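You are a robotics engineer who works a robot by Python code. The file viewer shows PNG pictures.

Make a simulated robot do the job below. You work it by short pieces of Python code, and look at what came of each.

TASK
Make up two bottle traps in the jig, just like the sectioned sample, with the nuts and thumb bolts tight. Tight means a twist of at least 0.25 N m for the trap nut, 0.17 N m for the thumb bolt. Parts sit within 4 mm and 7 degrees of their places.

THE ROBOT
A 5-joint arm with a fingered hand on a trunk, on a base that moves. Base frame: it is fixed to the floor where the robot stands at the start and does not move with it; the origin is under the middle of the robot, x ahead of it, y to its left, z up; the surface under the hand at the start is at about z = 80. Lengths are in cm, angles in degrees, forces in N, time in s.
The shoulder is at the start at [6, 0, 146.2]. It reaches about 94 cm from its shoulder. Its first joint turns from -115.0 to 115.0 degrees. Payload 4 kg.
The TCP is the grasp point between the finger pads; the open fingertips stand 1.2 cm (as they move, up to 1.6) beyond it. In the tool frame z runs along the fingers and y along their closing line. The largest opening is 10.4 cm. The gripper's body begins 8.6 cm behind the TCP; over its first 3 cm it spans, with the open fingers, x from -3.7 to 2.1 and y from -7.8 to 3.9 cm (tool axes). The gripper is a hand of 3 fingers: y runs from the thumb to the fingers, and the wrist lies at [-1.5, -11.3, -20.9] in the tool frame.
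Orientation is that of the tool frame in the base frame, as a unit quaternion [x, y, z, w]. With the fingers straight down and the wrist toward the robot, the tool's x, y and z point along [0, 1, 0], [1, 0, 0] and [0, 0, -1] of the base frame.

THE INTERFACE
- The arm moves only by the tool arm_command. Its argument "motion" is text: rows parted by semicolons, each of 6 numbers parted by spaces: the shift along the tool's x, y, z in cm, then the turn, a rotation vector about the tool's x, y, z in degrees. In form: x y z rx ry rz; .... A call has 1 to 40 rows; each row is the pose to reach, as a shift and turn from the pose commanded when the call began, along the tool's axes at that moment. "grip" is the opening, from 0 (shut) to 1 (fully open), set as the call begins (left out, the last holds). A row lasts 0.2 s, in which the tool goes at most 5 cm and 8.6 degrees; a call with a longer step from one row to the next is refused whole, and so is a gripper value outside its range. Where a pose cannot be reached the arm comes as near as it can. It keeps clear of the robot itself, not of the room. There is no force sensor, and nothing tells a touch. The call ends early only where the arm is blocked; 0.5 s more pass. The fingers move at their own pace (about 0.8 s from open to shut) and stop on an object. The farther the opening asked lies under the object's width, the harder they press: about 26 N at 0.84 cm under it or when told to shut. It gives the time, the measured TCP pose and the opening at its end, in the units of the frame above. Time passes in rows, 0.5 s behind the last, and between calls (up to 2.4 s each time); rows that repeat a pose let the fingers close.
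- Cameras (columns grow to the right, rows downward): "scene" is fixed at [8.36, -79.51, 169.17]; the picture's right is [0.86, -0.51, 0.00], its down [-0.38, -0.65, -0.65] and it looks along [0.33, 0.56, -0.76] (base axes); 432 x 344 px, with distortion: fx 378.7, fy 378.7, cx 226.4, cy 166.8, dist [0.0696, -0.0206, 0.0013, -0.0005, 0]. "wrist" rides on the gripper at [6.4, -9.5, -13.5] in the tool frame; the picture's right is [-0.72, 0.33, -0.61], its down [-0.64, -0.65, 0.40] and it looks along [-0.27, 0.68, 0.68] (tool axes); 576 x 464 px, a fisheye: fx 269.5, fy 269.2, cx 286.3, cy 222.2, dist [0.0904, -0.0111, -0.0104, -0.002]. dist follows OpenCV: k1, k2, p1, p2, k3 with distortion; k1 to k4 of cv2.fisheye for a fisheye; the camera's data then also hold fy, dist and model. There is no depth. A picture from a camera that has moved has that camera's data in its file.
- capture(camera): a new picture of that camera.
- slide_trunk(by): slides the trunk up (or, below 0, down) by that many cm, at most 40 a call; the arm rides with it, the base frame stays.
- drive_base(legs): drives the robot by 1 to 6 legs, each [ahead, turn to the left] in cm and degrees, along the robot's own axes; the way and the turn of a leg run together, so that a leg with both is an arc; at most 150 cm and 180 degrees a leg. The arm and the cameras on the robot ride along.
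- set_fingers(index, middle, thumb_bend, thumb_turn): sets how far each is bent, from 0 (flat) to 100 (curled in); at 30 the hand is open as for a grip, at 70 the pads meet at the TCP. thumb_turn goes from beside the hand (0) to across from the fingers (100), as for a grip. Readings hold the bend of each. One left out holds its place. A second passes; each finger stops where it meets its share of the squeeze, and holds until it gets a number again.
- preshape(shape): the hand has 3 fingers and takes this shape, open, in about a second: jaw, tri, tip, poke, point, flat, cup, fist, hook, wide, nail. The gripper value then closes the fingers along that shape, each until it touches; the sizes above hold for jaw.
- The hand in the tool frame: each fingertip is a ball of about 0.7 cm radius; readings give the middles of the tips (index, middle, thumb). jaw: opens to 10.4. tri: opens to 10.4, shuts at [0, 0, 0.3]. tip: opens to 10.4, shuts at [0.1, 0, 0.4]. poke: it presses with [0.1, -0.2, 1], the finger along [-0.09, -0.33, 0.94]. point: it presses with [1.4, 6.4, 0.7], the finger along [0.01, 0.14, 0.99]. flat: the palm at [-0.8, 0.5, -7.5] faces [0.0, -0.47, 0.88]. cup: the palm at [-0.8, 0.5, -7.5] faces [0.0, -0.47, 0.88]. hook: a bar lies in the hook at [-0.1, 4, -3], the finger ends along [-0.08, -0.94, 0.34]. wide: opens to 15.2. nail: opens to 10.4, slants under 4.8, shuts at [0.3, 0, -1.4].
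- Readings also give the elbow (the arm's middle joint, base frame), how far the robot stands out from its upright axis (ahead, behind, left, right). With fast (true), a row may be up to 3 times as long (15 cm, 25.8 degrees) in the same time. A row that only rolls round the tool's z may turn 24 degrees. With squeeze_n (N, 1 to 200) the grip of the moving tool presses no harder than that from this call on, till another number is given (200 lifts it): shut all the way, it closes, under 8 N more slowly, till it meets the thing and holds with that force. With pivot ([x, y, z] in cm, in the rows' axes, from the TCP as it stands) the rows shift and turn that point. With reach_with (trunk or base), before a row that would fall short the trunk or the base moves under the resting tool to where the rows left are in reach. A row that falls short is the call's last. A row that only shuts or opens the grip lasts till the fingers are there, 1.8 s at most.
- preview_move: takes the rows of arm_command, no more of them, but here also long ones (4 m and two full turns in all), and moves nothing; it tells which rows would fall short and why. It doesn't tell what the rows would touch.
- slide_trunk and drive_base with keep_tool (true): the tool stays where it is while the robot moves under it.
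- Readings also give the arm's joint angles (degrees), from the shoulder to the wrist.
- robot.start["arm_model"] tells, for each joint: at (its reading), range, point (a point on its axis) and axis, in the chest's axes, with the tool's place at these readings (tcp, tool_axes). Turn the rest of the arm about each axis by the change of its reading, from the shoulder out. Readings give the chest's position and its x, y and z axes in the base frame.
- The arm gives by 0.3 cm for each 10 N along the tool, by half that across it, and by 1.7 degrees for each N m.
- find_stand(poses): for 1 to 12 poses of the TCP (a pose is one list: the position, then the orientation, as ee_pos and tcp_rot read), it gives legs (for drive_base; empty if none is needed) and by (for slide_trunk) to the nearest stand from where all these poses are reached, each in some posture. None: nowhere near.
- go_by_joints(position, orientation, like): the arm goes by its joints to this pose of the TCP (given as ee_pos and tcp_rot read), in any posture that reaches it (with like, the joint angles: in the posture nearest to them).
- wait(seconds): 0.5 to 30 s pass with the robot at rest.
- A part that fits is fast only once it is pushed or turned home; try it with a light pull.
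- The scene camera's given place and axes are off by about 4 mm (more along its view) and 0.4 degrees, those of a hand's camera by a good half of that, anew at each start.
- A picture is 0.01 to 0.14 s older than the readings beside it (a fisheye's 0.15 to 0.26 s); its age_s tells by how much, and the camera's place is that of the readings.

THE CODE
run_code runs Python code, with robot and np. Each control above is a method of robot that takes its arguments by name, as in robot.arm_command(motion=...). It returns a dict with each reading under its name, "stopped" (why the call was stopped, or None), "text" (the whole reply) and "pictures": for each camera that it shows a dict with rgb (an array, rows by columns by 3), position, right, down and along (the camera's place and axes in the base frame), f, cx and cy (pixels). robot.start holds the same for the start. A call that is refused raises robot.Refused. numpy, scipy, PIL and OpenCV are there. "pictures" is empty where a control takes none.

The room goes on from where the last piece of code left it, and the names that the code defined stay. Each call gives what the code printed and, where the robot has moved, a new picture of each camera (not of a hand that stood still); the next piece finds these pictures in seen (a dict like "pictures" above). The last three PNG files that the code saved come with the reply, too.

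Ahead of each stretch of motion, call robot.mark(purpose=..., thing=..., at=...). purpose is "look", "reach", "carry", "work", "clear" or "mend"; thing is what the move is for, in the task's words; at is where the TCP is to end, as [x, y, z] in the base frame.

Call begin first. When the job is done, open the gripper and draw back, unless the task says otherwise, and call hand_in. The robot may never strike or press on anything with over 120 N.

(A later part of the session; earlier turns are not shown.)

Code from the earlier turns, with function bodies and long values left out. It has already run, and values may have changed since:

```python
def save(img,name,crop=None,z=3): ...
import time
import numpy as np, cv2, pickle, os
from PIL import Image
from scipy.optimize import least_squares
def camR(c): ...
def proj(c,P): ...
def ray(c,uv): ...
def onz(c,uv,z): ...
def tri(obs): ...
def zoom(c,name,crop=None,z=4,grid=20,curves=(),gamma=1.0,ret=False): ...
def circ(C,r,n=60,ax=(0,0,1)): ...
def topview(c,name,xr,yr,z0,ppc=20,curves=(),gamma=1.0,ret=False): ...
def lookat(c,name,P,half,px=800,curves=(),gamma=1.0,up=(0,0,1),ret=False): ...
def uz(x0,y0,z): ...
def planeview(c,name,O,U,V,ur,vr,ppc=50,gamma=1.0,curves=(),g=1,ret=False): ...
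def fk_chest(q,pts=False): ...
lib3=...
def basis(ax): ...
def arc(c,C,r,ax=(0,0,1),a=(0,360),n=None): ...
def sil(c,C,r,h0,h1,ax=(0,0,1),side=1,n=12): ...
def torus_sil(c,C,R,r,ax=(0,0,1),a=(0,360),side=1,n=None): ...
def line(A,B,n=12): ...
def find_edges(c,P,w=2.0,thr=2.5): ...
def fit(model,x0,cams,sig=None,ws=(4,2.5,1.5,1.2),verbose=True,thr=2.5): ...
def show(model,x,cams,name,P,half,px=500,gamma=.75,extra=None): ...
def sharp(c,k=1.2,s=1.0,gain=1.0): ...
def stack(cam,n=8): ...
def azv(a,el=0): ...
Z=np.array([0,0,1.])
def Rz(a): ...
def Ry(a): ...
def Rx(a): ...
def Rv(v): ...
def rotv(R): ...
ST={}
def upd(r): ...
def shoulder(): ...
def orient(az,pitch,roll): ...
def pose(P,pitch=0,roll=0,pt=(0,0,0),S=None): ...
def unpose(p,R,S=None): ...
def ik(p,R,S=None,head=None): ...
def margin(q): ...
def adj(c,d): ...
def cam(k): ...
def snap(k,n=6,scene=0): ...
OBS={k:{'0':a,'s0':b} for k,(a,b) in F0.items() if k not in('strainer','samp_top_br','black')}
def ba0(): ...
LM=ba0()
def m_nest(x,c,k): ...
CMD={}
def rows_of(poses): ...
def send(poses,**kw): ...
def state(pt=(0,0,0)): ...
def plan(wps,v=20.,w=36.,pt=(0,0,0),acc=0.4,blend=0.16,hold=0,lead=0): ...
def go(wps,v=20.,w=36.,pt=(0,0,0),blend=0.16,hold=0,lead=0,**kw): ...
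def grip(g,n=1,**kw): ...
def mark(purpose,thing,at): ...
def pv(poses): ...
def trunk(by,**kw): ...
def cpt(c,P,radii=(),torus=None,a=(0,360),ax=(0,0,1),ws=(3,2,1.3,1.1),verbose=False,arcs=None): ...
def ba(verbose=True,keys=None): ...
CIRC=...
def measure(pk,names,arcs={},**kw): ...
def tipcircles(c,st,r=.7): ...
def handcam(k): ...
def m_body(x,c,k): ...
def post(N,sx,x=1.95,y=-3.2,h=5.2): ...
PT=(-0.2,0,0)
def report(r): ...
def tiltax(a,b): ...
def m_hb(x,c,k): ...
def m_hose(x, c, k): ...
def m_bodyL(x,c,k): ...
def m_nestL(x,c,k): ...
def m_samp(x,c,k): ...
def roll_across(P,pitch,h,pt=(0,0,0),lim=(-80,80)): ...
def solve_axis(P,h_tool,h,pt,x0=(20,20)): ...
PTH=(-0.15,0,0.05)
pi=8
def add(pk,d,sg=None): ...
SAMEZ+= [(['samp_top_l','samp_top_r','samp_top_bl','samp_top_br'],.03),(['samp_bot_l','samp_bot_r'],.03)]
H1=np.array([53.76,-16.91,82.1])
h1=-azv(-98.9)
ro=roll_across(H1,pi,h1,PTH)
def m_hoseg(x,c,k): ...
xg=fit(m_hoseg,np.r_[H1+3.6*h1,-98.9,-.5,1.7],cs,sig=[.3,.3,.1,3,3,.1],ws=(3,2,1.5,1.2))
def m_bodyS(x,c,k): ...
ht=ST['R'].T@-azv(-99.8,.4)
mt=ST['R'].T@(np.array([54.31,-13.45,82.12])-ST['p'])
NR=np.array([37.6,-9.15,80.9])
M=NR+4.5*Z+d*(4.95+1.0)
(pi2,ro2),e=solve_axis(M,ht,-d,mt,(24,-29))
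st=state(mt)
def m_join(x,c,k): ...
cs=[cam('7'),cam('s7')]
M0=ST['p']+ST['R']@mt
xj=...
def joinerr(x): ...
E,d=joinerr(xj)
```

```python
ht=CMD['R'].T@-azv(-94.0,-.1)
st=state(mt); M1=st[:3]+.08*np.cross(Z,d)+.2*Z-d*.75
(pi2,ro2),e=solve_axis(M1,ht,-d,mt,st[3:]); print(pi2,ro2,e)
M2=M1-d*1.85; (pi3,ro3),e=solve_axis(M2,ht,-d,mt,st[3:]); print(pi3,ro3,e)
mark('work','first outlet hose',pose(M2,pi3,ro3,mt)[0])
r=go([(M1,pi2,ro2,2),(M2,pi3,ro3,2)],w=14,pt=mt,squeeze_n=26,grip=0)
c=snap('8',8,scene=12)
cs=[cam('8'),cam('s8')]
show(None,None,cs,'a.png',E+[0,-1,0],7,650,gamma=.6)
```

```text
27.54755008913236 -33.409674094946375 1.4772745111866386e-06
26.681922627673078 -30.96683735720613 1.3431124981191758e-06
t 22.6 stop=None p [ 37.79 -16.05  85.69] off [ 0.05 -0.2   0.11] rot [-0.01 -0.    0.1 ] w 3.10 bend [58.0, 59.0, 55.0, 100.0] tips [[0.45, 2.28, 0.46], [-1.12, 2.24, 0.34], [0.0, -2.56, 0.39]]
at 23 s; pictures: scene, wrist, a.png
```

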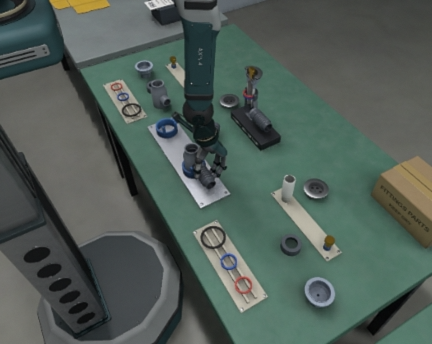

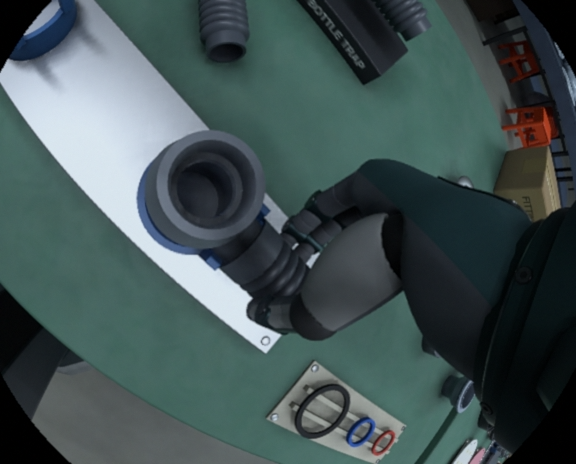

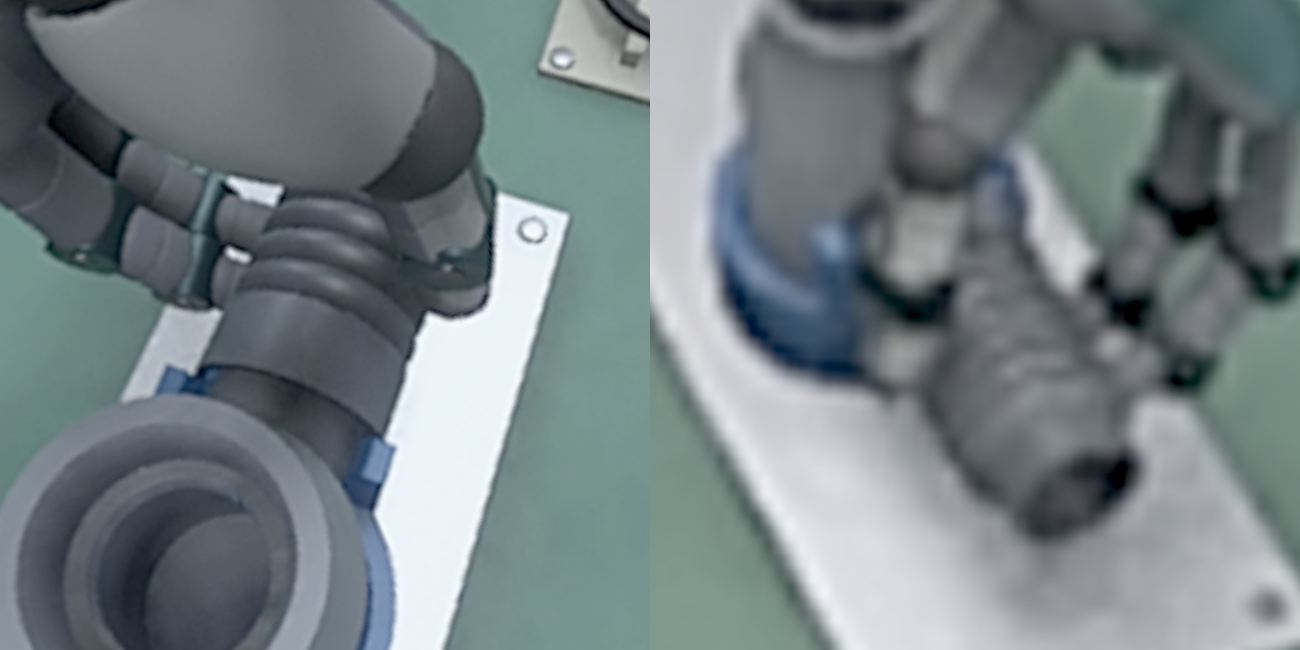

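```python
c8=measure('8',['blue','red','black','jig_screw_near'],ws=(3,2,1.3,1.1)); ba(False)
def m_join2(x,c,k):
    B=np.array(x[:3]); ax=tiltax(x[9],x[10]); d=azv(x[3]); d=d-ax*(d@ax); C=np.array(x[4:7]); h=azv(x[7],x[8])
    if c['model']=='radial': return [arc(c,C+7.46*h,1.3,h,(-70,70)),arc(c,C+7.46*h,1.59,h,(110,250)),arc(c,B+9.52*ax,1.72,ax,(-70,70))]
    return [arc(c,B+9.52*ax,1.796,ax),arc(c,B+9.52*ax,2.2,ax,a=(100,260)),arc(c,B+x[11]*ax,x[12],ax,a=(60,300)),
            sil(c,C,2.01,.4,1.6,h,1,6),sil(c,C,2.01,.4,1.6,h,-1,6),arc(c,C,1.62,h,(-50,50)),arc(c,C+1.8*h,2.01,h,(-70,70)),arc(c,NR,3.58,a=(-70,30))]
NR=np.array([37.55,-9.1,80.95])
xk=fit(m_join2,np.r_[37.5,-9.05,81.03,-91,37.45,-12.85,85.5,-91,0,0,0,8.1,1.38],cs,sig=[.2,.2,.05,.1,.3,.4,.1,3,3,2,2,.1,.1],ws=(4,3,2,1.5,1.2))
show(m_join2,xk,cs,'a.png',E+[0,2,1],7,700,gamma=.6)
print('mouth from axis',(xk[4:7]-xk[:3]-4.5*tiltax(*xk[9:11]))@azv(-91))
# the sample, from the close view
def m_samp2(x,c,k):
    B=np.array(x[:3]); d=azv(-90)
    return [sil(c,B+4.5*Z,2.01,x[3]+.2,x[3]+1.5,d,1,5),sil(c,B+4.5*Z,2.01,x[3]+.2,x[3]+1.5,d,-1,5),arc(c,B+4.5*Z+d*x[3],2.01,d,(-80,80)),arc(c,B+4.5*Z+d*(x[3]+x[4]),1.59,d,(-70,70)),line(B+[0,2.79,.8],B+[0,2.79,2.5]),line(B+[0,-2.79,.6],B+[0,-2.79,1.8],4),line(B+[0,2,0],B+[0,-2,0])]
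cs2=[cam('3'),cam('5')]
xs=fit(m_samp2,[64.1,0.8,82.7,3.8,7.5],cs2,sig=[.2,.3,.1,.5,.2],ws=(3,2,1.5,1.2))
show(m_samp2,xs,cs2,'b.png',(64.2,-4,86),8,600)
```

```text
8 blue [ 0.07 -0.18  1.9   0.22]
8 red [ 0.07 -0.2   1.94  0.19]
8 black [ 0.07 -0.22  3.08  0.32]
8 jig_screw_near [ 0.1  -0.15  0.46]
fit [37.631, -9.234, 81.193, -91.0, 37.413, -12.824, 85.687, -90.308, -0.1, -0.811, 0.471, 8.065, 1.307] sd [0.09, 0.07, 0.02, 0.1, 0.02, 0.05, 0.07, 0.52, 0.99, 0.57, 0.42, 0.08, 0.01] med px [[0.11, 0.16, 0.25, 0.1, 0.99, 0.3, 0.19, 0.99], [0.14, 0.25, 0.26]]
mouth from axis 3.62859382816105
fit [63.964, 0.827, 82.801, 3.689, 7.791] sd [0.03, 0.02, 0.03, 0.02, 0.02] med px [[0.29, 0.11, 0.5, 0.18, 0.14, 0.45, 1.07], [0.83, 0.6, 0.28, 0.26, 0.08, 0.59, 0.14]]
at 23 s; pictures: a.png, b.png
```

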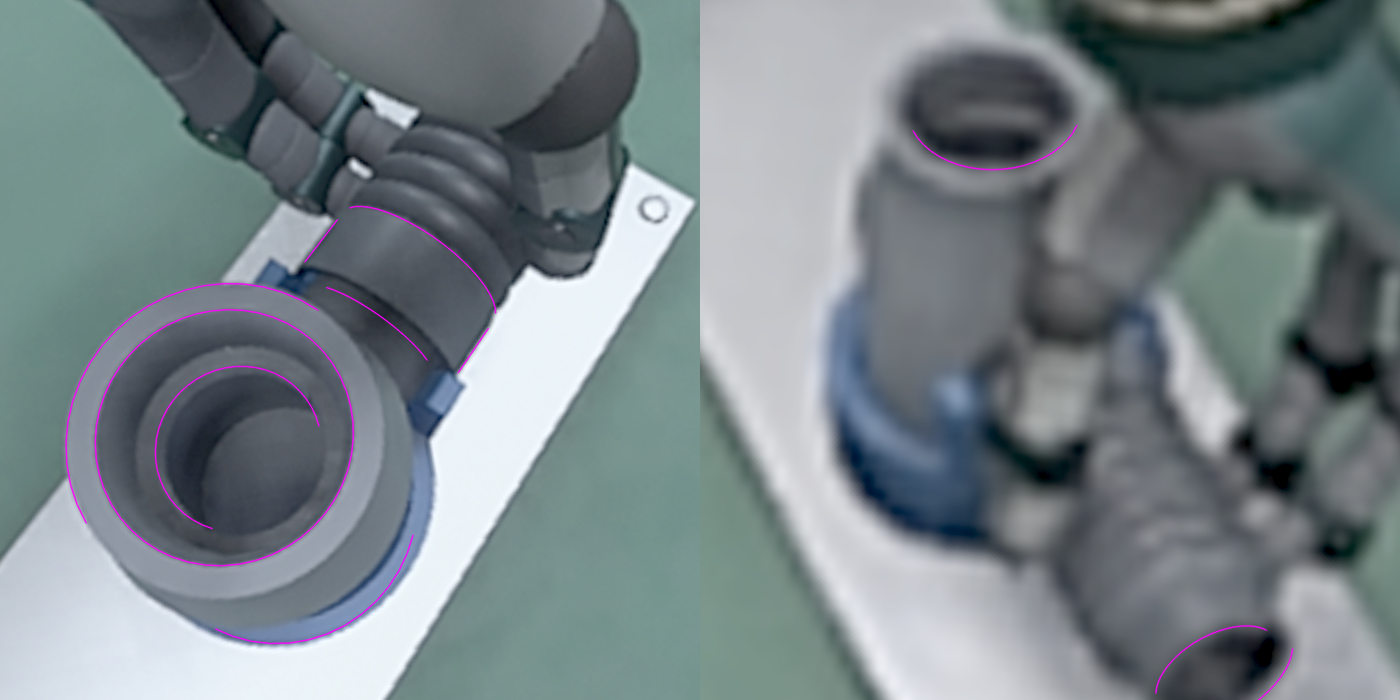

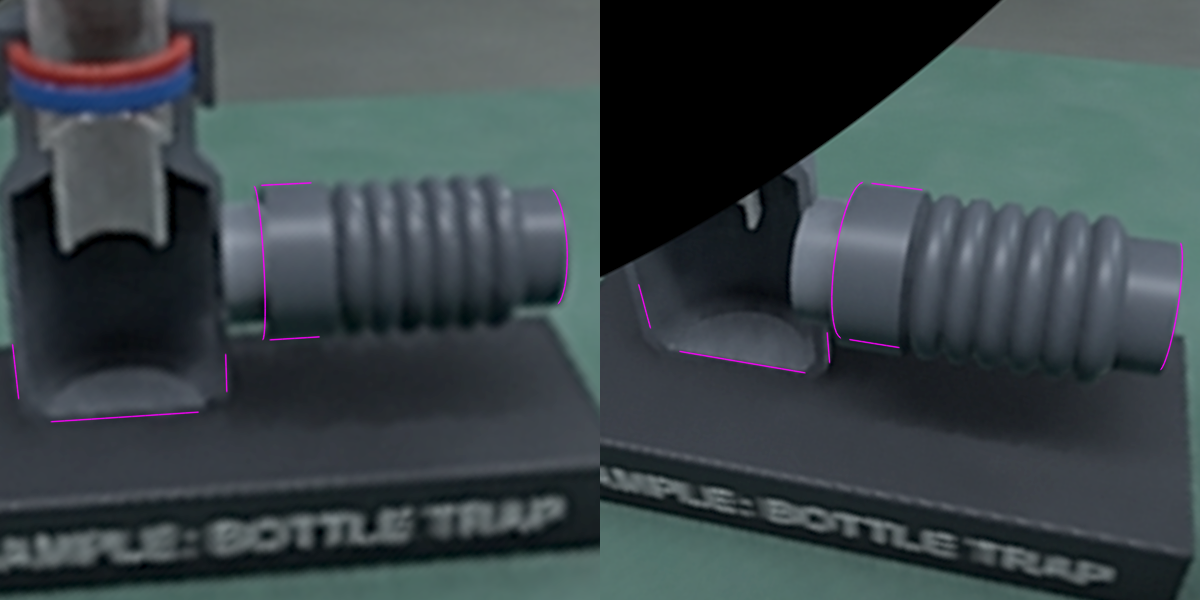

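```python
st=state(mt); M3=st[:3]+d*.7; (p4,r4),e=solve_axis(M3,ht,-d,mt,st[3:])
r=go([(M3,p4,r4,1.5)],pt=mt,squeeze_n=3,grip=0,lead=2)
c=snap('9',8,scene=8)
measure('9',['blue','red','black','jig_screw_near'],ws=(3,2,1.3,1.1)); ba(False)
cs=[cam('9'),cam('s9')]
xk2=fit(m_join2,xk,cs,sig=[.2,.2,.05,.1,.3,.4,.1,3,3,2,2,.02,.02],ws=(6,4,3,2,1.5,1.2))
show(m_join2,xk2,cs,'a.png',E+[0,2,1],7,600,gamma=.6)
print('mouth from axis',(xk2[4:7]-xk2[:3]-4.5*tiltax(*xk2[9:11]))@azv(-91))
ims=[topview(sharp(cam(k)),None,(33,42),(-20,-5),87.3,ppc=45,gamma=.6,ret=True) for k in '89']
Image.fromarray(np.vstack(ims)).save('b.png')
```

```text
t 24.5 stop=None p [ 37.64 -16.35  85.51] off [-0.09  0.2  -0.07] rot [ 0.03  0.03 -0.02] w 3.59 bend [57.0, 57.0, 55.0, 100.0] tips [[0.57, 2.51, 0.42], [-1.18, 2.38, 0.41], [0.08, -2.81, 0.29]]
9 blue [-0.08 -0.23  1.89  0.22]
9 red [-0.08 -0.24  1.93  0.2 ]
9 black [-0.08 -0.25  3.07  0.32]
9 jig_screw_near [-0.04 -0.17  0.39]
fit [37.562, -9.282, 81.173, -91.0, 37.566, -12.814, 85.629, -91.543, -3.341, -0.687, -0.263, 8.067, 1.317] sd [0.11, 0.11, 0.03, 0.1, 0.01, 0.04, 0.06, 0.49, 0.92, 0.7, 0.69, 0.02, 0.01] med px [[0.65, 0.45, 0.57, 0.07, 0.11, 1.01, 0.11, 0.46], [0.11, 0.09, 0.37]]
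mouth from axis 3.5106011534880004
at 25 s; pictures: scene, wrist, a.png, b.png
```

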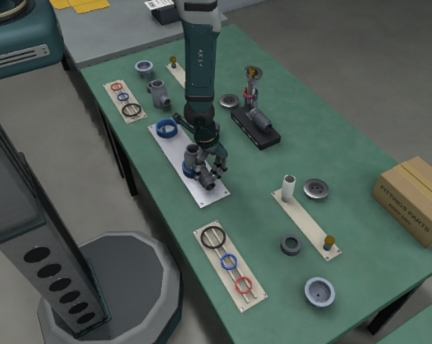

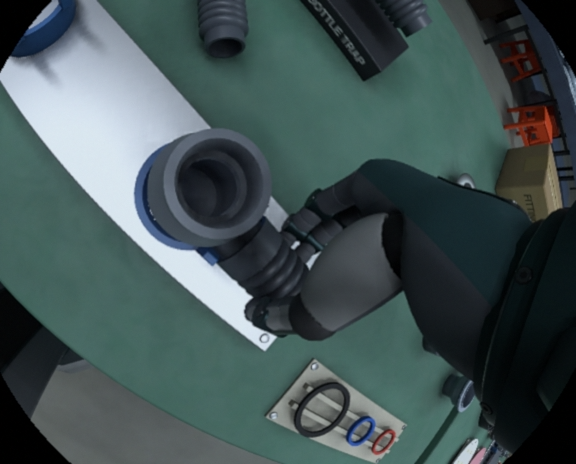

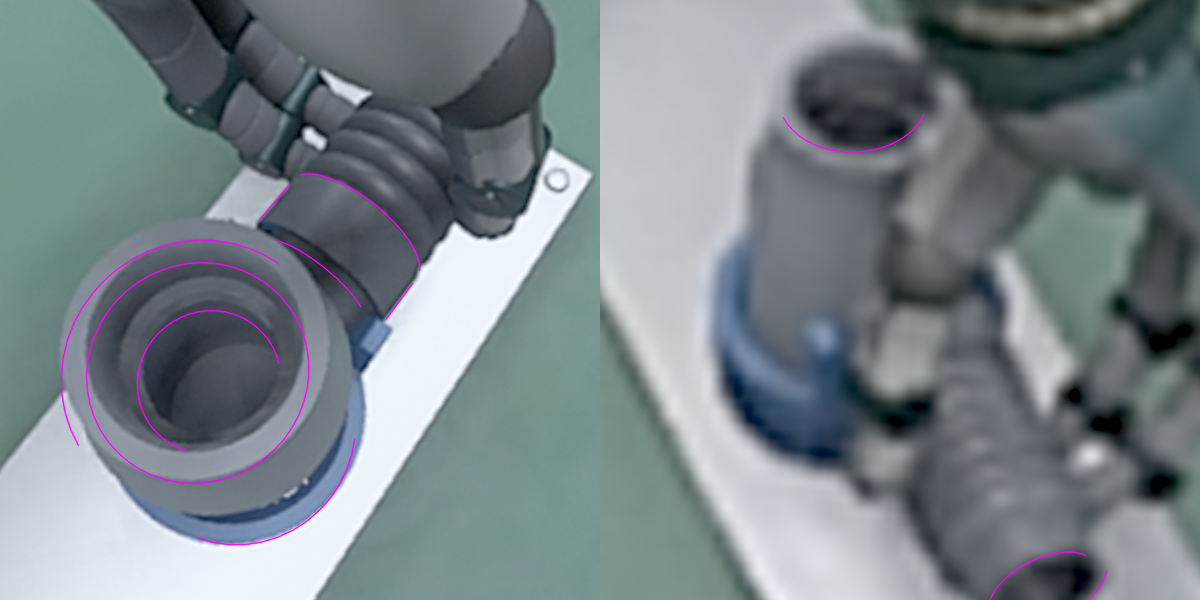

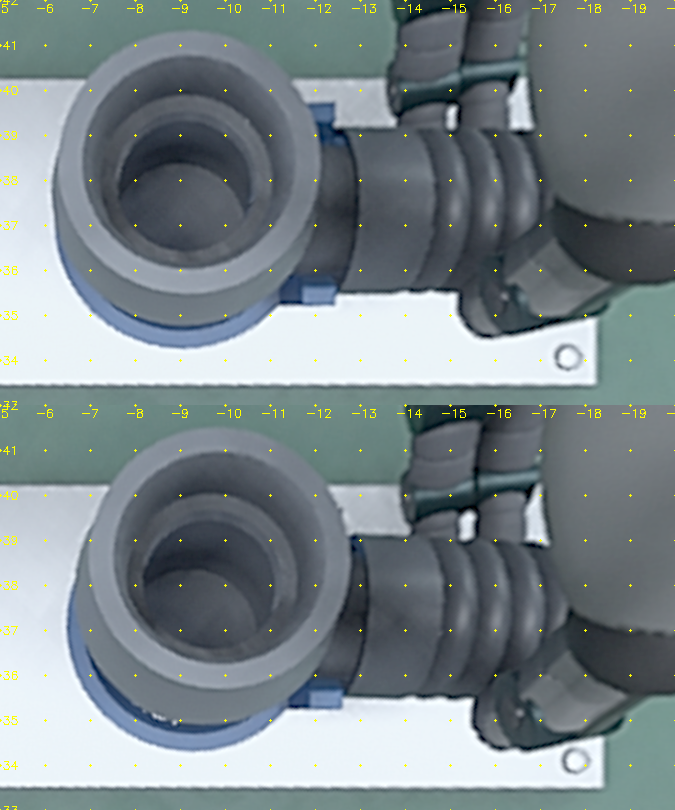

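```python
st=state(mt); M4=st[:3]-d*.4-.05*Z
r=go([(M4,st[3],st[4],2)],pt=mt,blend=.08)
BL=np.array([41.72,25.13,85.7])
mark('reach','left trap body',BL)
st=state(PT); zt=CMD['R'][:,2]
P=plan([(st[:3]-zt*4+[0,0,1],st[3],st[4],12),(st[:3]+[3,2,12],24,-25),((41,18,97.5),18,0),(BL+[0,0,9.5],18,0)],pt=PT,lead=3)
r=send(P,grip=.82,squeeze_n=12)
c=snap('10',8,scene=12)
zoom(sharp(c),'a.png',(0,60,460,464),2.6,grid=20,gamma=.7,curves=[(p,(255,0,255)) for p in LM.values()])
```

```text
t 25.2 stop=None p [ 37.86 -16.24  85.52] off [ 0.09 -0.1  -0.01] rot [ 0.14  0.03 -0.24] w 3.50 bend [57.0, 58.0, 55.0, 100.0] tips [[0.57, 2.51, 0.42], [-1.06, 2.26, 0.45], [-0.04, -2.79, 0.34]]
t 30.6 stop=None p [41.73 25.32 95.2 ] off [0.12 0.02 0.  ] rot [-0.07  0.24 -0.21] w 8.51 bend [37.0, 37.0, 38.0, 98.0] tips [[0.59, 5.02, 0.37], [-1.17, 5.0, 0.37], [-0.05, -5.11, 0.34]]
at 31 s; pictures: scene, wrist, a.png
```

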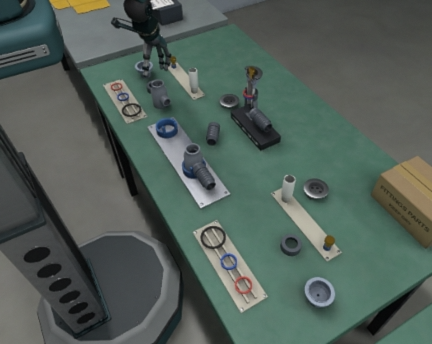

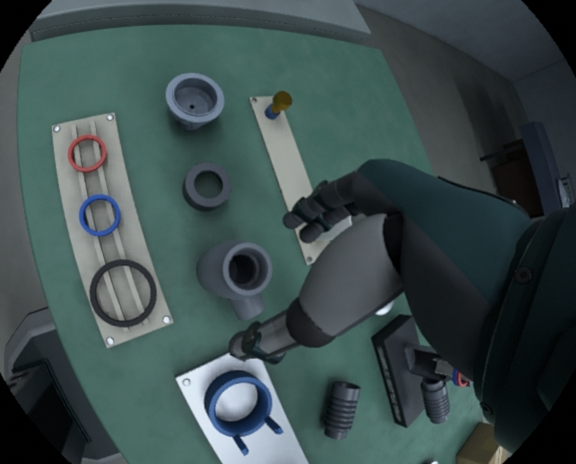

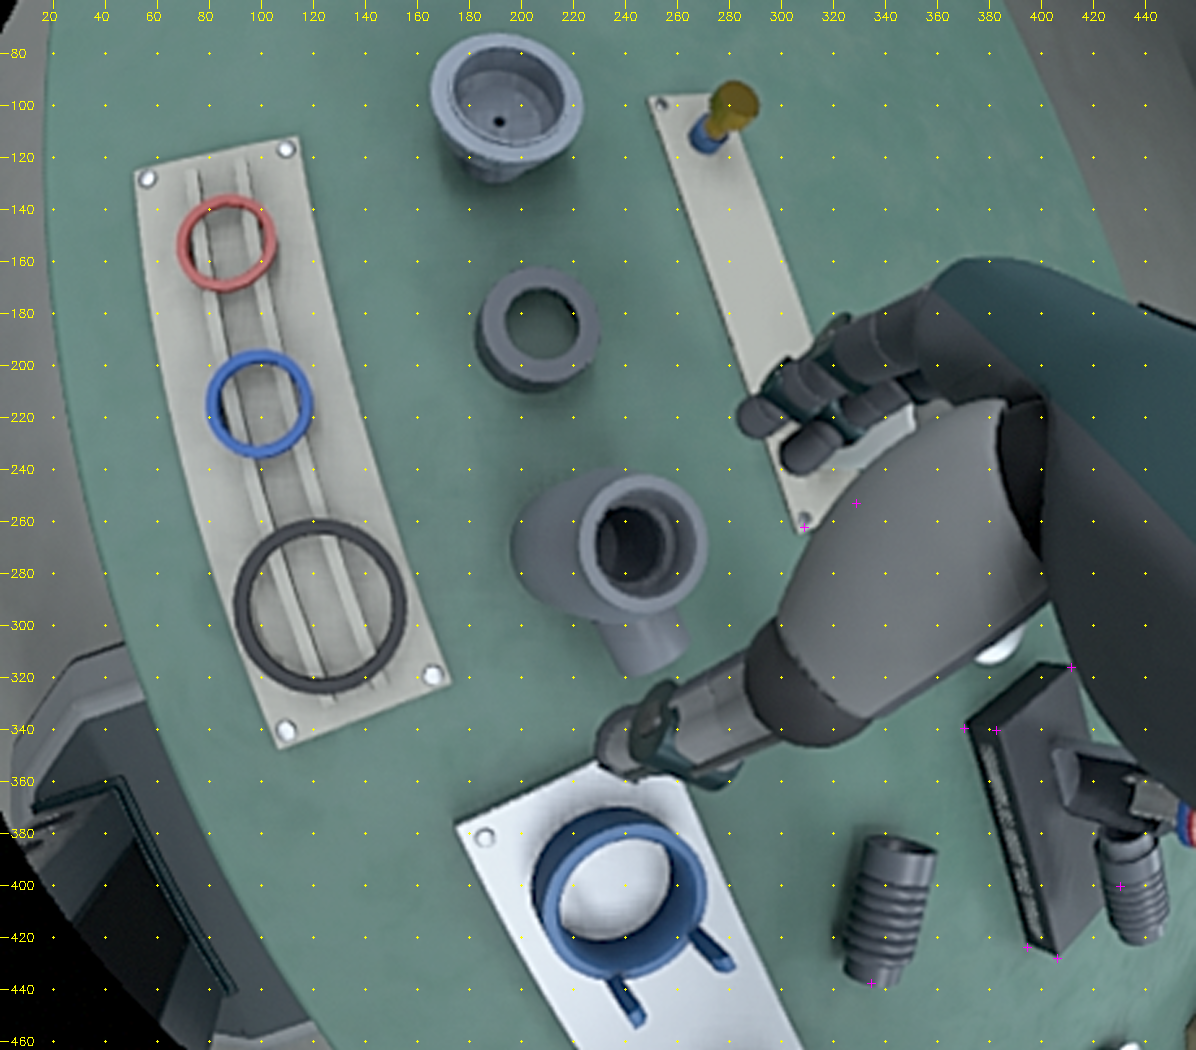

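```python
u=uz(0,60,2.6)
add('10',{'samp_top_l':u(996,728),'samp_bot_l':u(964,725),'samp_top_r':u(1057,955),'samp_bot_r':u(1028,944),'samp_top_bl':u(1068,664),'tubebL_screw_nr':u(804,518),'tubebL_screw_nl':u(660,103),
 'ringbL_screw_nl':u(148,178),'ringbL_screw_fl':u(286,149),'ringbL_screw_nr':u(286,730),'ringbL_screw_fr':u(432,675),'jigL_screw_near':u(485,837)})
c=cam('10'); s10=cam('s10')
for k,p,z,kw in [('redL',(227,243),81.3,CIRC['red']),('blueL',(259,403),81.33,CIRC['blue']),('blackL',(321,606),81.34,CIRC['black']),('nutL_top',(542,323),82.2,dict(radii=(1.72,))),('cupL_top',(507,97),84.6,dict(radii=(3.5,2.6))),('boltL_top',(735,104),84.5,dict(radii=(1.33,))),('bodyL_top',(644,543),89.6,dict(radii=(2.2,1.78)))]:
    LM[k]=onz(c,u(*p),z); CIRC[k]=kw
c10=measure('10',['redL','blueL','blackL','nutL_top','cupL_top','bodyL_top','boltL_top'],arcs={'boltL_top':[(90,270)]},ws=(2,1.3,1.1))
cs=measure('s5',['redL','blueL','blackL','cupL_top','bodyL_top'],ws=(2,1.3,1.1))
SAMEZ[0][0].extend(['tubebL_screw_nl','ringbL_screw_nl']); SAMEZ[2][0].extend(['redL','blueL'])
ba()
c=cam('10')
for k in ('nutL_top','boltL_top'): LM[k]=onz(c,OBS[k]['10'],LM[k][2])
for k in ['redL','blueL','blackL','nutL_top','cupL_top','boltL_top','bodyL_top']: print(k,LM[k])
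def m_bodyL2(x,c,k):
    B=np.array(x[:3]); d=azv(x[3])
    if c['model']=='radial': return [arc(c,B+9.52*Z,1.69),arc(c,B+4.5*Z+d*4.95,1.25,ax=d)]
    return [arc(c,B+9.52*Z,1.78),arc(c,B+9.52*Z,2.2,a=(90,270)),arc(c,B+.4*Z,2.78,a=(-70,70)),sil(c,B+4.5*Z,1.56,3.3,4.6,d,1,6),sil(c,B+4.5*Z,1.56,3.3,4.6,d,-1,6),arc(c,B+4.5*Z+d*4.98,1.4,d,(-55,55))]
cs=[cam('10'),cam('s5')]
xl=fit(m_bodyL2,np.r_[LM['bodyL_top']-9.52*Z,-82.5],cs,sig=[.3,.3,.1,5],ws=(3,2,1.5,1.2))
show(m_bodyL2,xl,cs,'a.png',(41.7,24,85),7,550)
def m_nest2(x,c,k):
    N=np.array(x[:3])
    if c['model']=='radial': return [arc(c,N+2.5*Z,3.58,a=(120,250)),arc(c,N,3.58,a=(-70,70))]
    return [arc(c,N,3.56,a=(-70,70)),arc(c,N+2.5*Z,3.56,a=(100,260)),arc(c,N+2.5*Z,2.96,a=(-70,70)),arc(c,N,2.88,a=(120,240))]
xnl=fit(m_nest2,[37.6,10.9,80.95],cs,sig=[.3,.3,.1],ws=(3,2,1.5,1.2))
show(m_nest2,xnl,cs,'b.png',(37.6,10.5,83),6,450)
```

```text
10 redL [-0.05 -0.02  1.91  0.27]
10 blueL [0.01 0.01 1.91 0.27]
10 blackL [-0.01  0.03  3.07  0.33]
10 nutL_top [ 0.   -0.02  1.66]
10 cupL_top [-0.   -0.11  3.39  2.66]
10 bodyL_top [ 0.02 -0.06  2.21  1.77]
10 boltL_top [-0.04 -0.26  1.26]
s5 redL [-0.08  0.3   1.87  0.27]
s5 blueL [-0.06  0.25  1.87  0.3 ]
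s5 blackL [-0.08  0.28  3.04  0.31]
s5 cupL_top [-0.04  0.27  3.48  2.5 ]
s5 bodyL_top [-0.11  0.06  2.2   1.76]
cal [-0.21 -0.04 -0.08  0.01  0.05  0.05  0.12 -0.16 -0.02 -0.1  -0.17 -0.43] sd [0.1  0.1  0.1  0.08 0.1  0.13 0.11 0.12 0.12 0.22 0.24 0.24] cost 42.2 n 150
 poff 0 [-0.08  0.05  0.01  0.08  0.04  0.03]
 poff 1 [-0.06 -0.14 -0.   -0.08  0.04 -0.11]
 poff 10 [-0.06  0.04 -0.03  0.    0.04 -0.02]
 poff 2 [ 0.03 -0.02 -0.02 -0.03 -0.01  0.04]
 poff 3 [-0.06  0.12  0.03  0.03 -0.07 -0.12]
 poff 4 [ 0.06 -0.04  0.02 -0.02 -0.04  0.04]
 poff 5 [-0.05  0.04 -0.03  0.03  0.06  0.06]
 poff 7 [ 0.04  0.07 -0.07  0.13  0.01  0.01]
 poff 8 [ 0.08 -0.02 -0.   -0.04 -0.07  0.03]
 poff 9 [ 0.05 -0.1   0.08 -0.1   0.01  0.05]
 big 0 {}
 big s0 {}
 big 1 {'blue': [-0.5, -0.1]}
 big 5 {}
 big 3 {}
 big 8 {}
 big 9 {}
 big 4 {}
 big 2 {}
 big 7 {}
 big 10 {'samp_top_bl': [1.2, 0.1]}
 big s5 {}
redL [31.2 42.  81.4]
blueL [31.17 35.   81.4 ]
blackL [31.17 26.75 81.38]
nutL_top [43.28 35.13 82.2 ]
cupL_top [43.94 45.04 84.57]
boltL_top [55.83 44.07 84.5 ]
bodyL_top [41.78 25.5  89.87]
fit [41.826, 25.489, 80.217, -82.665] sd [0.02, 0.01, 0.03, 0.39] med px [[0.14, 0.07, 0.16, 0.69, 0.13, 0.03], [0.29, 0.29]]
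fit [37.675, 10.956, 81.11] sd [0.02, 0.02, 0.04] med px [[0.06, 0.48, 0.21, 0.09], [0.59, 0.08]]
at 31 s; pictures: a.png, b.png
```

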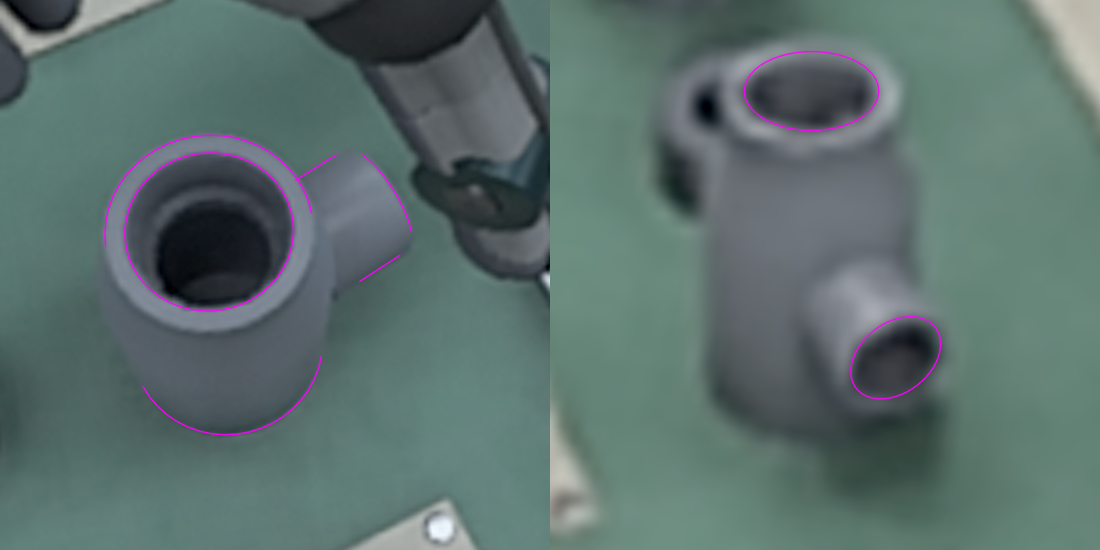

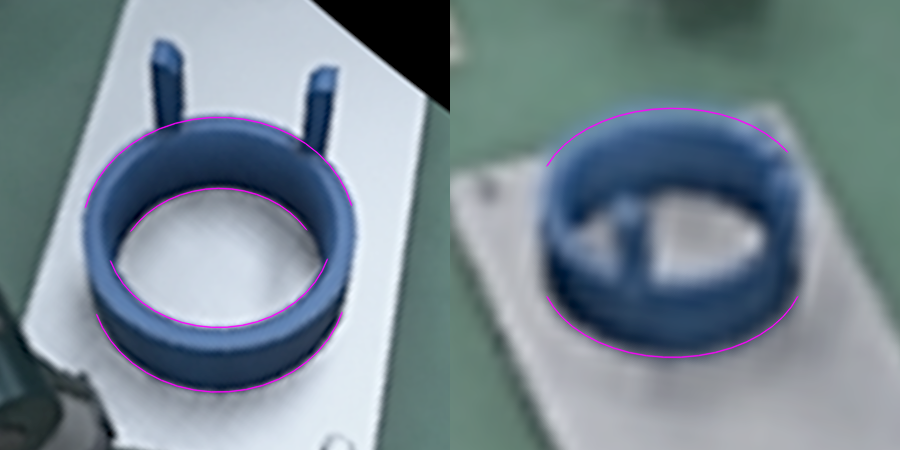

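```python
PTB=(-0.2,-0.12,0.35)
OFF=np.array([0.07,-0.03,0.02])
BL=np.array([41.83,25.49,85.85])
r=go([(BL-OFF+[0,0,6],18,0),(BL-OFF,18,0)],v=14,pt=PTB)
r=grip(0,squeeze_n=12)
c=snap('11',6,scene=8)
def m_bh(x,c,k):
    B=np.array(x[:3]); ax=tiltax(x[3],x[4]); d=azv(x[5]); d=d-ax*(d@ax)
    if c['model']=='fisheye':
        return [arc(c,B+9.52*ax,2.2,ax,a=(-120,-10)),arc(c,B+9.52*ax,1.78,ax,a=(-120,-10)),sil(c,B,2.78,1,6.5,ax,side=-1),arc(c,B+.4*ax,2.78,ax,a=(-80,60))]
    return [arc(c,B+4.5*ax+d*4.95,1.25,ax=d),sil(c,B,2.78,1,3.5,ax,side=-1)]
cs=[cam('11'),cam('s11')]
x=fit(m_bh,[41.83,25.49,80.22,0,0,-82.7],cs,sig=[.3,.3,.08,3,3,5],ws=(4,3,2,1.5,1.2))
show(m_bh,x,cs,'a.png',(41.8,25,85),8,600)
```

```text
t 32.5 stop=None p [41.87 25.86 86.07] off [ 0.04  0.05 -0.06] rot [-0.09  0.08  0.03] w 8.51 bend [37.0, 37.0, 38.0, 98.0] tips [[0.59, 5.02, 0.37], [-1.17, 5.0, 0.37], [-0.05, -5.11, 0.34]]
t 34.2 stop=None p [41.88 25.86 86.07] off [ 0.05  0.05 -0.06] rot [-0.09  0.08  0.03] w 5.44 bend [50.0, 49.0, 48.0, 100.0] tips [[0.57, 3.26, 0.39], [-1.07, 3.45, 0.4], [0.14, -3.74, 0.34]]
fit [41.818, 25.537, 80.275, -0.081, 0.128, -82.054] sd [0.02, 0.02, 0.05, 0.24, 0.17, 0.82] med px [[0.78, 0.5, 0.83, 0.18], [0.23, 0.22]]
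at 34 s; pictures: scene, wrist, a.png
```

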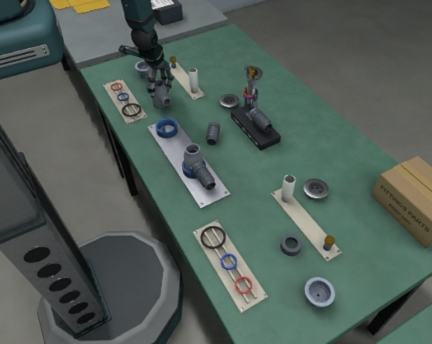

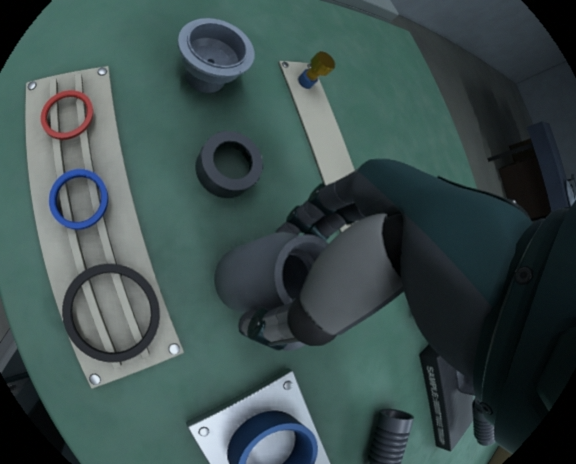

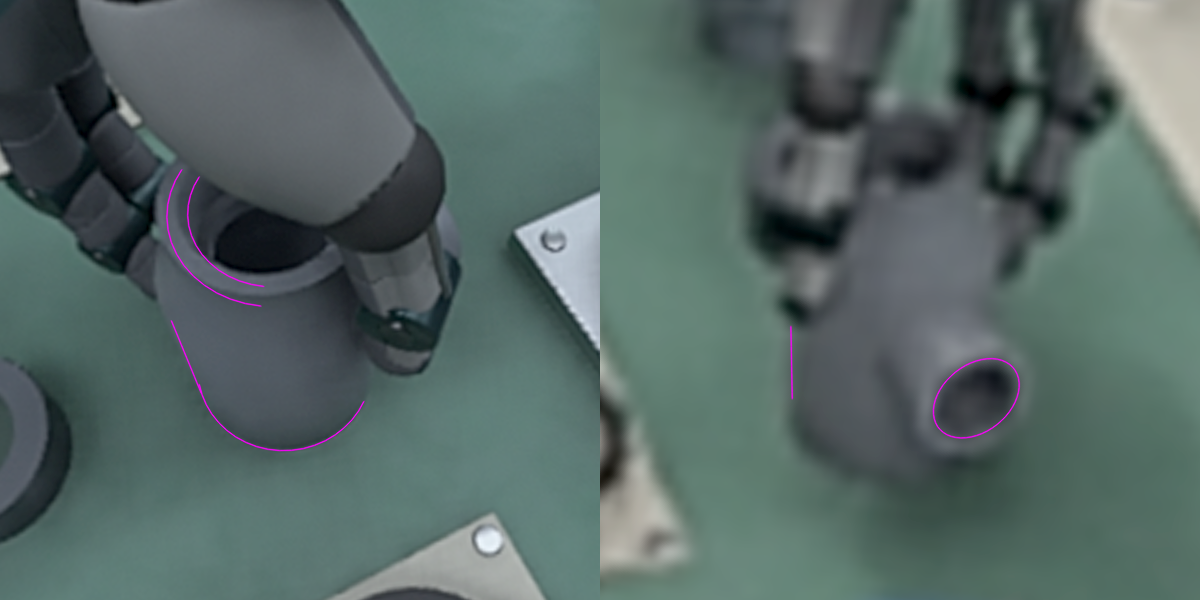

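```python
lib8=r'''
def score(model,x,cams):
    s=0;n=0
    for k,c in enumerate(cams):
        f=c['f32']
        for P in model(x,c,k):
            p=proj(c,P); t=np.gradient(p,axis=0); t/=np.linalg.norm(t,axis=1)[:,None]+1e-9; nn=np.stack([-t[:,1],t[:,0]],1)
            g=lambda q:cv2.remap(f,q[None,:,0].astype(np.float32),q[None,:,1].astype(np.float32),cv2.INTER_LINEAR)[0]
            d=g(p+.6*nn)-g(p-.6*nn); d=(d+np.roll(d,1,0)+np.roll(d,-1,0))/3
            s+=np.sqrt(np.linalg.norm(d,axis=1)).sum(); n+=len(p)
    return s/n
def mfit(model,x0,cams,sig,n=400,top=5,ws=(2,1.5,1.2),spread=1.0):
    rng=np.random.default_rng(0); x0=np.array(x0,float); sig=np.array(sig,float)
    X=[x0]+[x0+rng.normal(size=len(x0))*sig*spread*.8 for i in range(n)]
    sc=lambda x:score(model,x,cams)-.01*np.sum(((x-x0)/sig)**2)
    X.sort(key=lambda x:-sc(x)); best=[]
    for x in X[:top]:
        sx=sc(x)
        for it in range(60):
            y=x+rng.normal(size=len(x0))*sig*.15; sy=sc(y)
            if sy>sx: x,sx=y,sy
        best.append((sx,x))
    best.sort(key=lambda a:-a[0])
    return fit(model,x0,cams,sig,ws,start=best[0][1])
'''
lib3=lib3.replace("verbose=True,thr=2.5):\n    \"\"\"model","verbose=True,thr=2.5,start=None):\n    \"\"\"model").replace("x0=np.array(x0,float); x=x0.copy();","x0=np.array(x0,float); x=x0.copy() if start is None else np.array(start,float);")
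open('lib3.py','w').write(lib3); exec(lib3); open('lib8.py','w').write(lib8); exec(lib8)
t0=time.time()
x=mfit(m_bh,[41.83,25.49,80.25,0,0,-82.7],cs,sig=[.15,.15,.08,2.5,2.5,3]); print(time.time()-t0)
show(m_bh,x,cs,'a.png',(41.8,25,85),8,600)
```

```text
fit [41.778, 25.522, 80.268, 2.1, 0.958, -83.104] sd [0.02, 0.02, 0.05, 0.19, 0.13, 0.75] med px [[0.18, 0.14, 0.18, 0.08], [0.23, 0.3]]
3.6716361045837402
at 34 s; pictures: a.png
```

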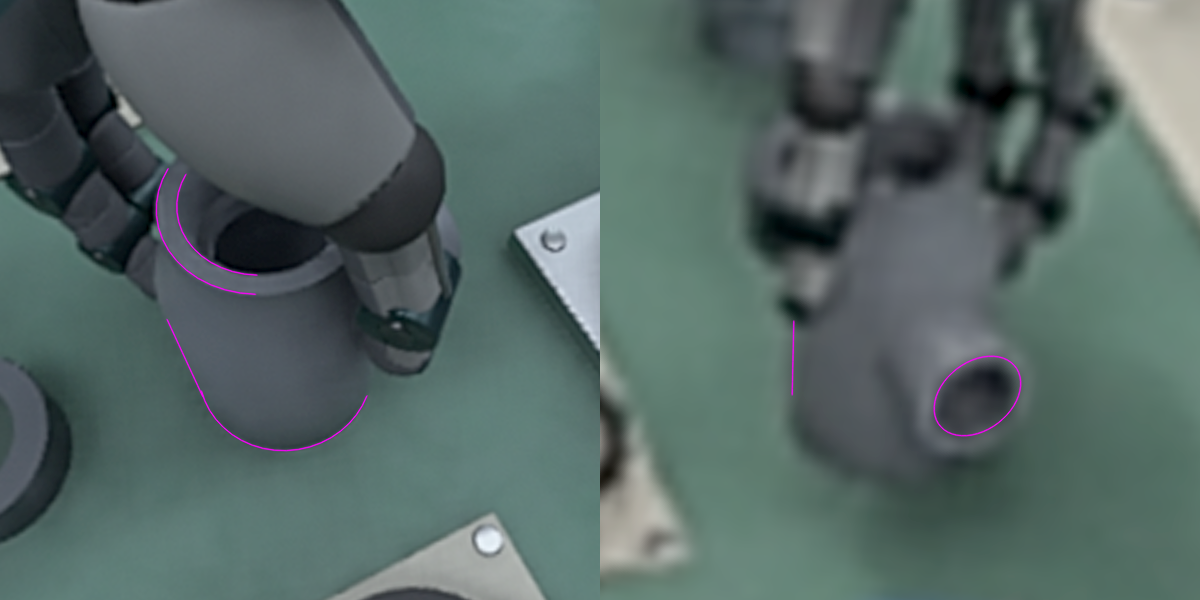

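```python
ax=tiltax(x[3],x[4]); bt=ST['R'].T@(x[:3]-ST['p']); at=ST['R'].T@ax; dd=azv(x[5]); dt=ST['R'].T@(dd-ax*(dd@ax))
def solve_body(P,yaw):
    def f(v):
        R=pose(P,v[0],v[1],bt)[1]; a=R@at; d=R@dt
        return [a[0]*57,a[1]*57,10*(np.degrees(np.arctan2(d[1],d[0]))-yaw)]
    v=least_squares(f,[16,-7]).x; return v,np.round(f(v),2)
NL=np.array([37.67,10.95,81.08])
H=NL+[0,0,3.3]-OFF; v,e=solve_body(H,-92.5); print(v,e)
st=state(bt)
mark('carry','left trap body',pose(NL,v[0],v[1],bt)[0])
r=go([(st[:3]+[0,0,5.3],17,0),(H+[0,0,1.3],v[0],v[1]),(H,v[0],v[1],8)],v=16,pt=bt)
c=snap('12',8,scene=12)
measure('12',['blueL','blackL','redL'],ws=(3,2,1.3,1.1)); ba(False)
def m_bn(x,c,k):
    N=np.array(x[6:9])
    if c['model']=='fisheye': return m_bh(x,c,k)+[arc(c,N,3.56,a=(-60,50)),arc(c,N+2.5*Z,3.56,a=(-110,-70)),arc(c,N+2.5*Z,2.96,a=(-50,50))]
    return m_bh(x,c,k)+[arc(c,N,3.58,a=(-70,70))]
cs=[cam('12'),cam('s12')]
a=ST['R']@at; d=ST['R']@dt
x0=np.r_[ST['p']+ST['R']@bt,np.degrees(a[0]),np.degrees(a[1]),np.degrees(np.arctan2(d[1],d[0])),NL]; print(x0)
x=mfit(m_bn,x0,cs,sig=[.4,.4,.08,4,3,3,.1,.1,.05],n=800)
show(m_bn,x,cs,'a.png',(37.7,10.5,87),8.5,650)
```

```text
[15.95 -6.86] [-0.61  1.97 -0.07]
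t 36.6 stop=None p [37.42 11.49 90.23] off [-0.05  0.05  0.08] rot [ 0.16 -0.21  0.2 ] w 4.83 bend [51.0, 52.0, 50.0, 100.0] tips [[0.65, 3.11, 0.3], [-1.16, 3.08, 0.45], [0.03, -3.29, 0.33]]
12 blueL [0.2  0.05 1.92 0.2 ]
12 blackL [0.22 0.11 3.1  0.27]
12 redL [0.21 0.14 1.92 0.17]
[ 37.58  11.05  84.44  -0.83   1.82 -92.31  37.67  10.95  81.08]
fit [37.044, 11.119, 84.401, 4.673, 2.185, -91.518, 37.677, 10.799, 81.12] sd [0.04, 0.02, 0.04, 0.3, 0.17, 0.73, 0.02, 0.02, 0.04] med px [[0.76, 0.37, 0.63, 0.22, 0.09, 0.14, 0.6], [0.21, 0.04, 0.23]]
at 37 s; pictures: scene, wrist, a.png
```

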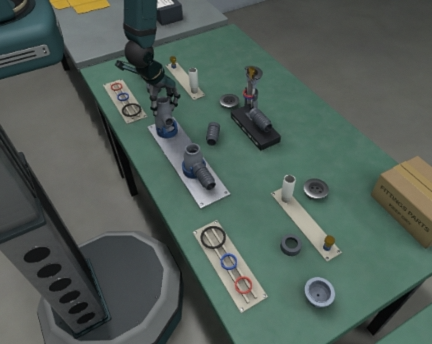

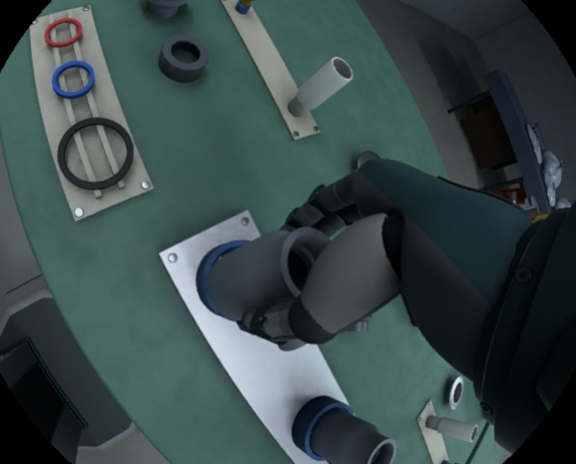

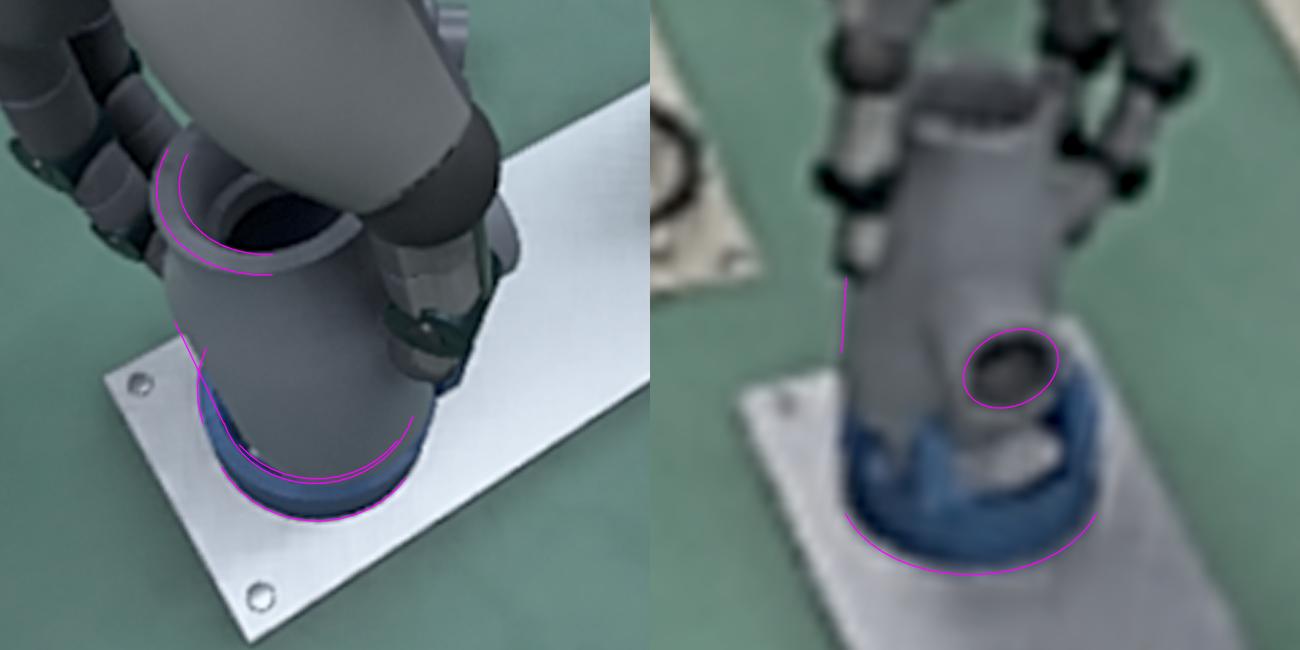

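```python
x=mfit(m_bn,np.r_[x[:6],37.68,10.85,81.1],cs,sig=[.15,.15,.15,1.5,1.5,2,.1,.1,.05],n=800)
show(m_bn,x,cs,'a.png',(37.7,10.5,87),8.5,600)
c=cam('12'); 
ax=tiltax(x[3],x[4]); bt=CMD['R'].T@(x[:3]-CMD['p']); at=CMD['R'].T@ax; dd=azv(x[5]); dt=CMD['R'].T@(dd-ax*(dd@ax))
N=np.array(x[6:9])
for yaw in (-92,-93,-94): print(yaw,solve_body(N+[0,0,3.2],yaw))
```

```text
fit [37.044, 11.111, 84.327, 5.447, 2.724, -91.771, 37.674, 10.795, 81.136] sd [0.04, 0.02, 0.05, 0.31, 0.17, 0.73, 0.02, 0.02, 0.04] med px [[0.3, 0.35, 0.67, 0.3, 0.06, 0.11, 0.52], [0.26, 0.15, 0.21]]
-92 (array([ 9.95, -7.33]), array([-0.32,  1.07, -0.05]))
-93 (array([ 9.93, -6.4 ]), array([-0.2 ,  0.67, -0.03]))
-94 (array([ 9.92, -5.47]), array([-0.08,  0.26, -0.01]))
at 37 s; pictures: a.png
```

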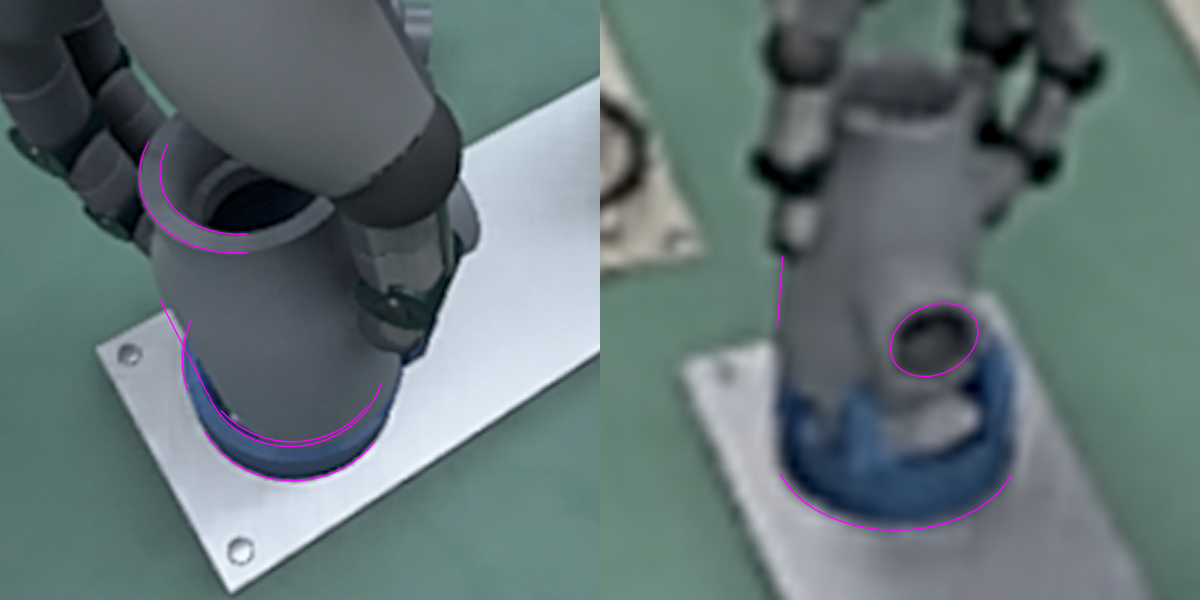

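```python
v,e=solve_body(N+[0,0,3.0],-92)
r=go([(N+[0,0,3.0],v[0],v[1])],v=4,w=20,pt=bt,blend=.1)
c=snap('13',8,scene=12)
measure('13',['blueL','blackL','redL'],ws=(3,2,1.3,1.1)); ba(False)
cs=[cam('13'),cam('s13')]
x=mfit(m_bn,np.r_[N+[0,0,3.0],-.3,1,-92,N],cs,sig=[.2,.2,.1,2,1.5,2,.1,.1,.05],n=800)
show(m_bn,x,cs,'a.png',(37.7,10.5,87),8.5,600)
```

```text
t 37.7 stop=None p [37.35 11.04 90.1 ] off [-0.16  0.09  0.12] rot [ 0.06 -0.06 -0.05] w 4.84 bend [51.0, 52.0, 50.0, 100.0] tips [[0.65, 3.11, 0.3], [-1.16, 3.08, 0.45], [0.03, -3.29, 0.33]]
13 blueL [ 0.05 -0.08  1.91  0.31]
13 blackL [ 0.03 -0.11  3.09  0.34]
13 redL [ 0.07 -0.05  1.91  0.25]
fit [37.296, 10.671, 84.072, 1.922, 2.064, -91.943, 37.658, 10.934, 81.144] sd [0.03, 0.02, 0.05, 0.24, 0.13, 0.7, 0.02, 0.02, 0.04] med px [[0.08, 0.18, 0.12, 0.2, 0.14, 0.11, 0.33], [0.25, 0.19, 0.18]]
at 38 s; pictures: scene, wrist, a.png
```

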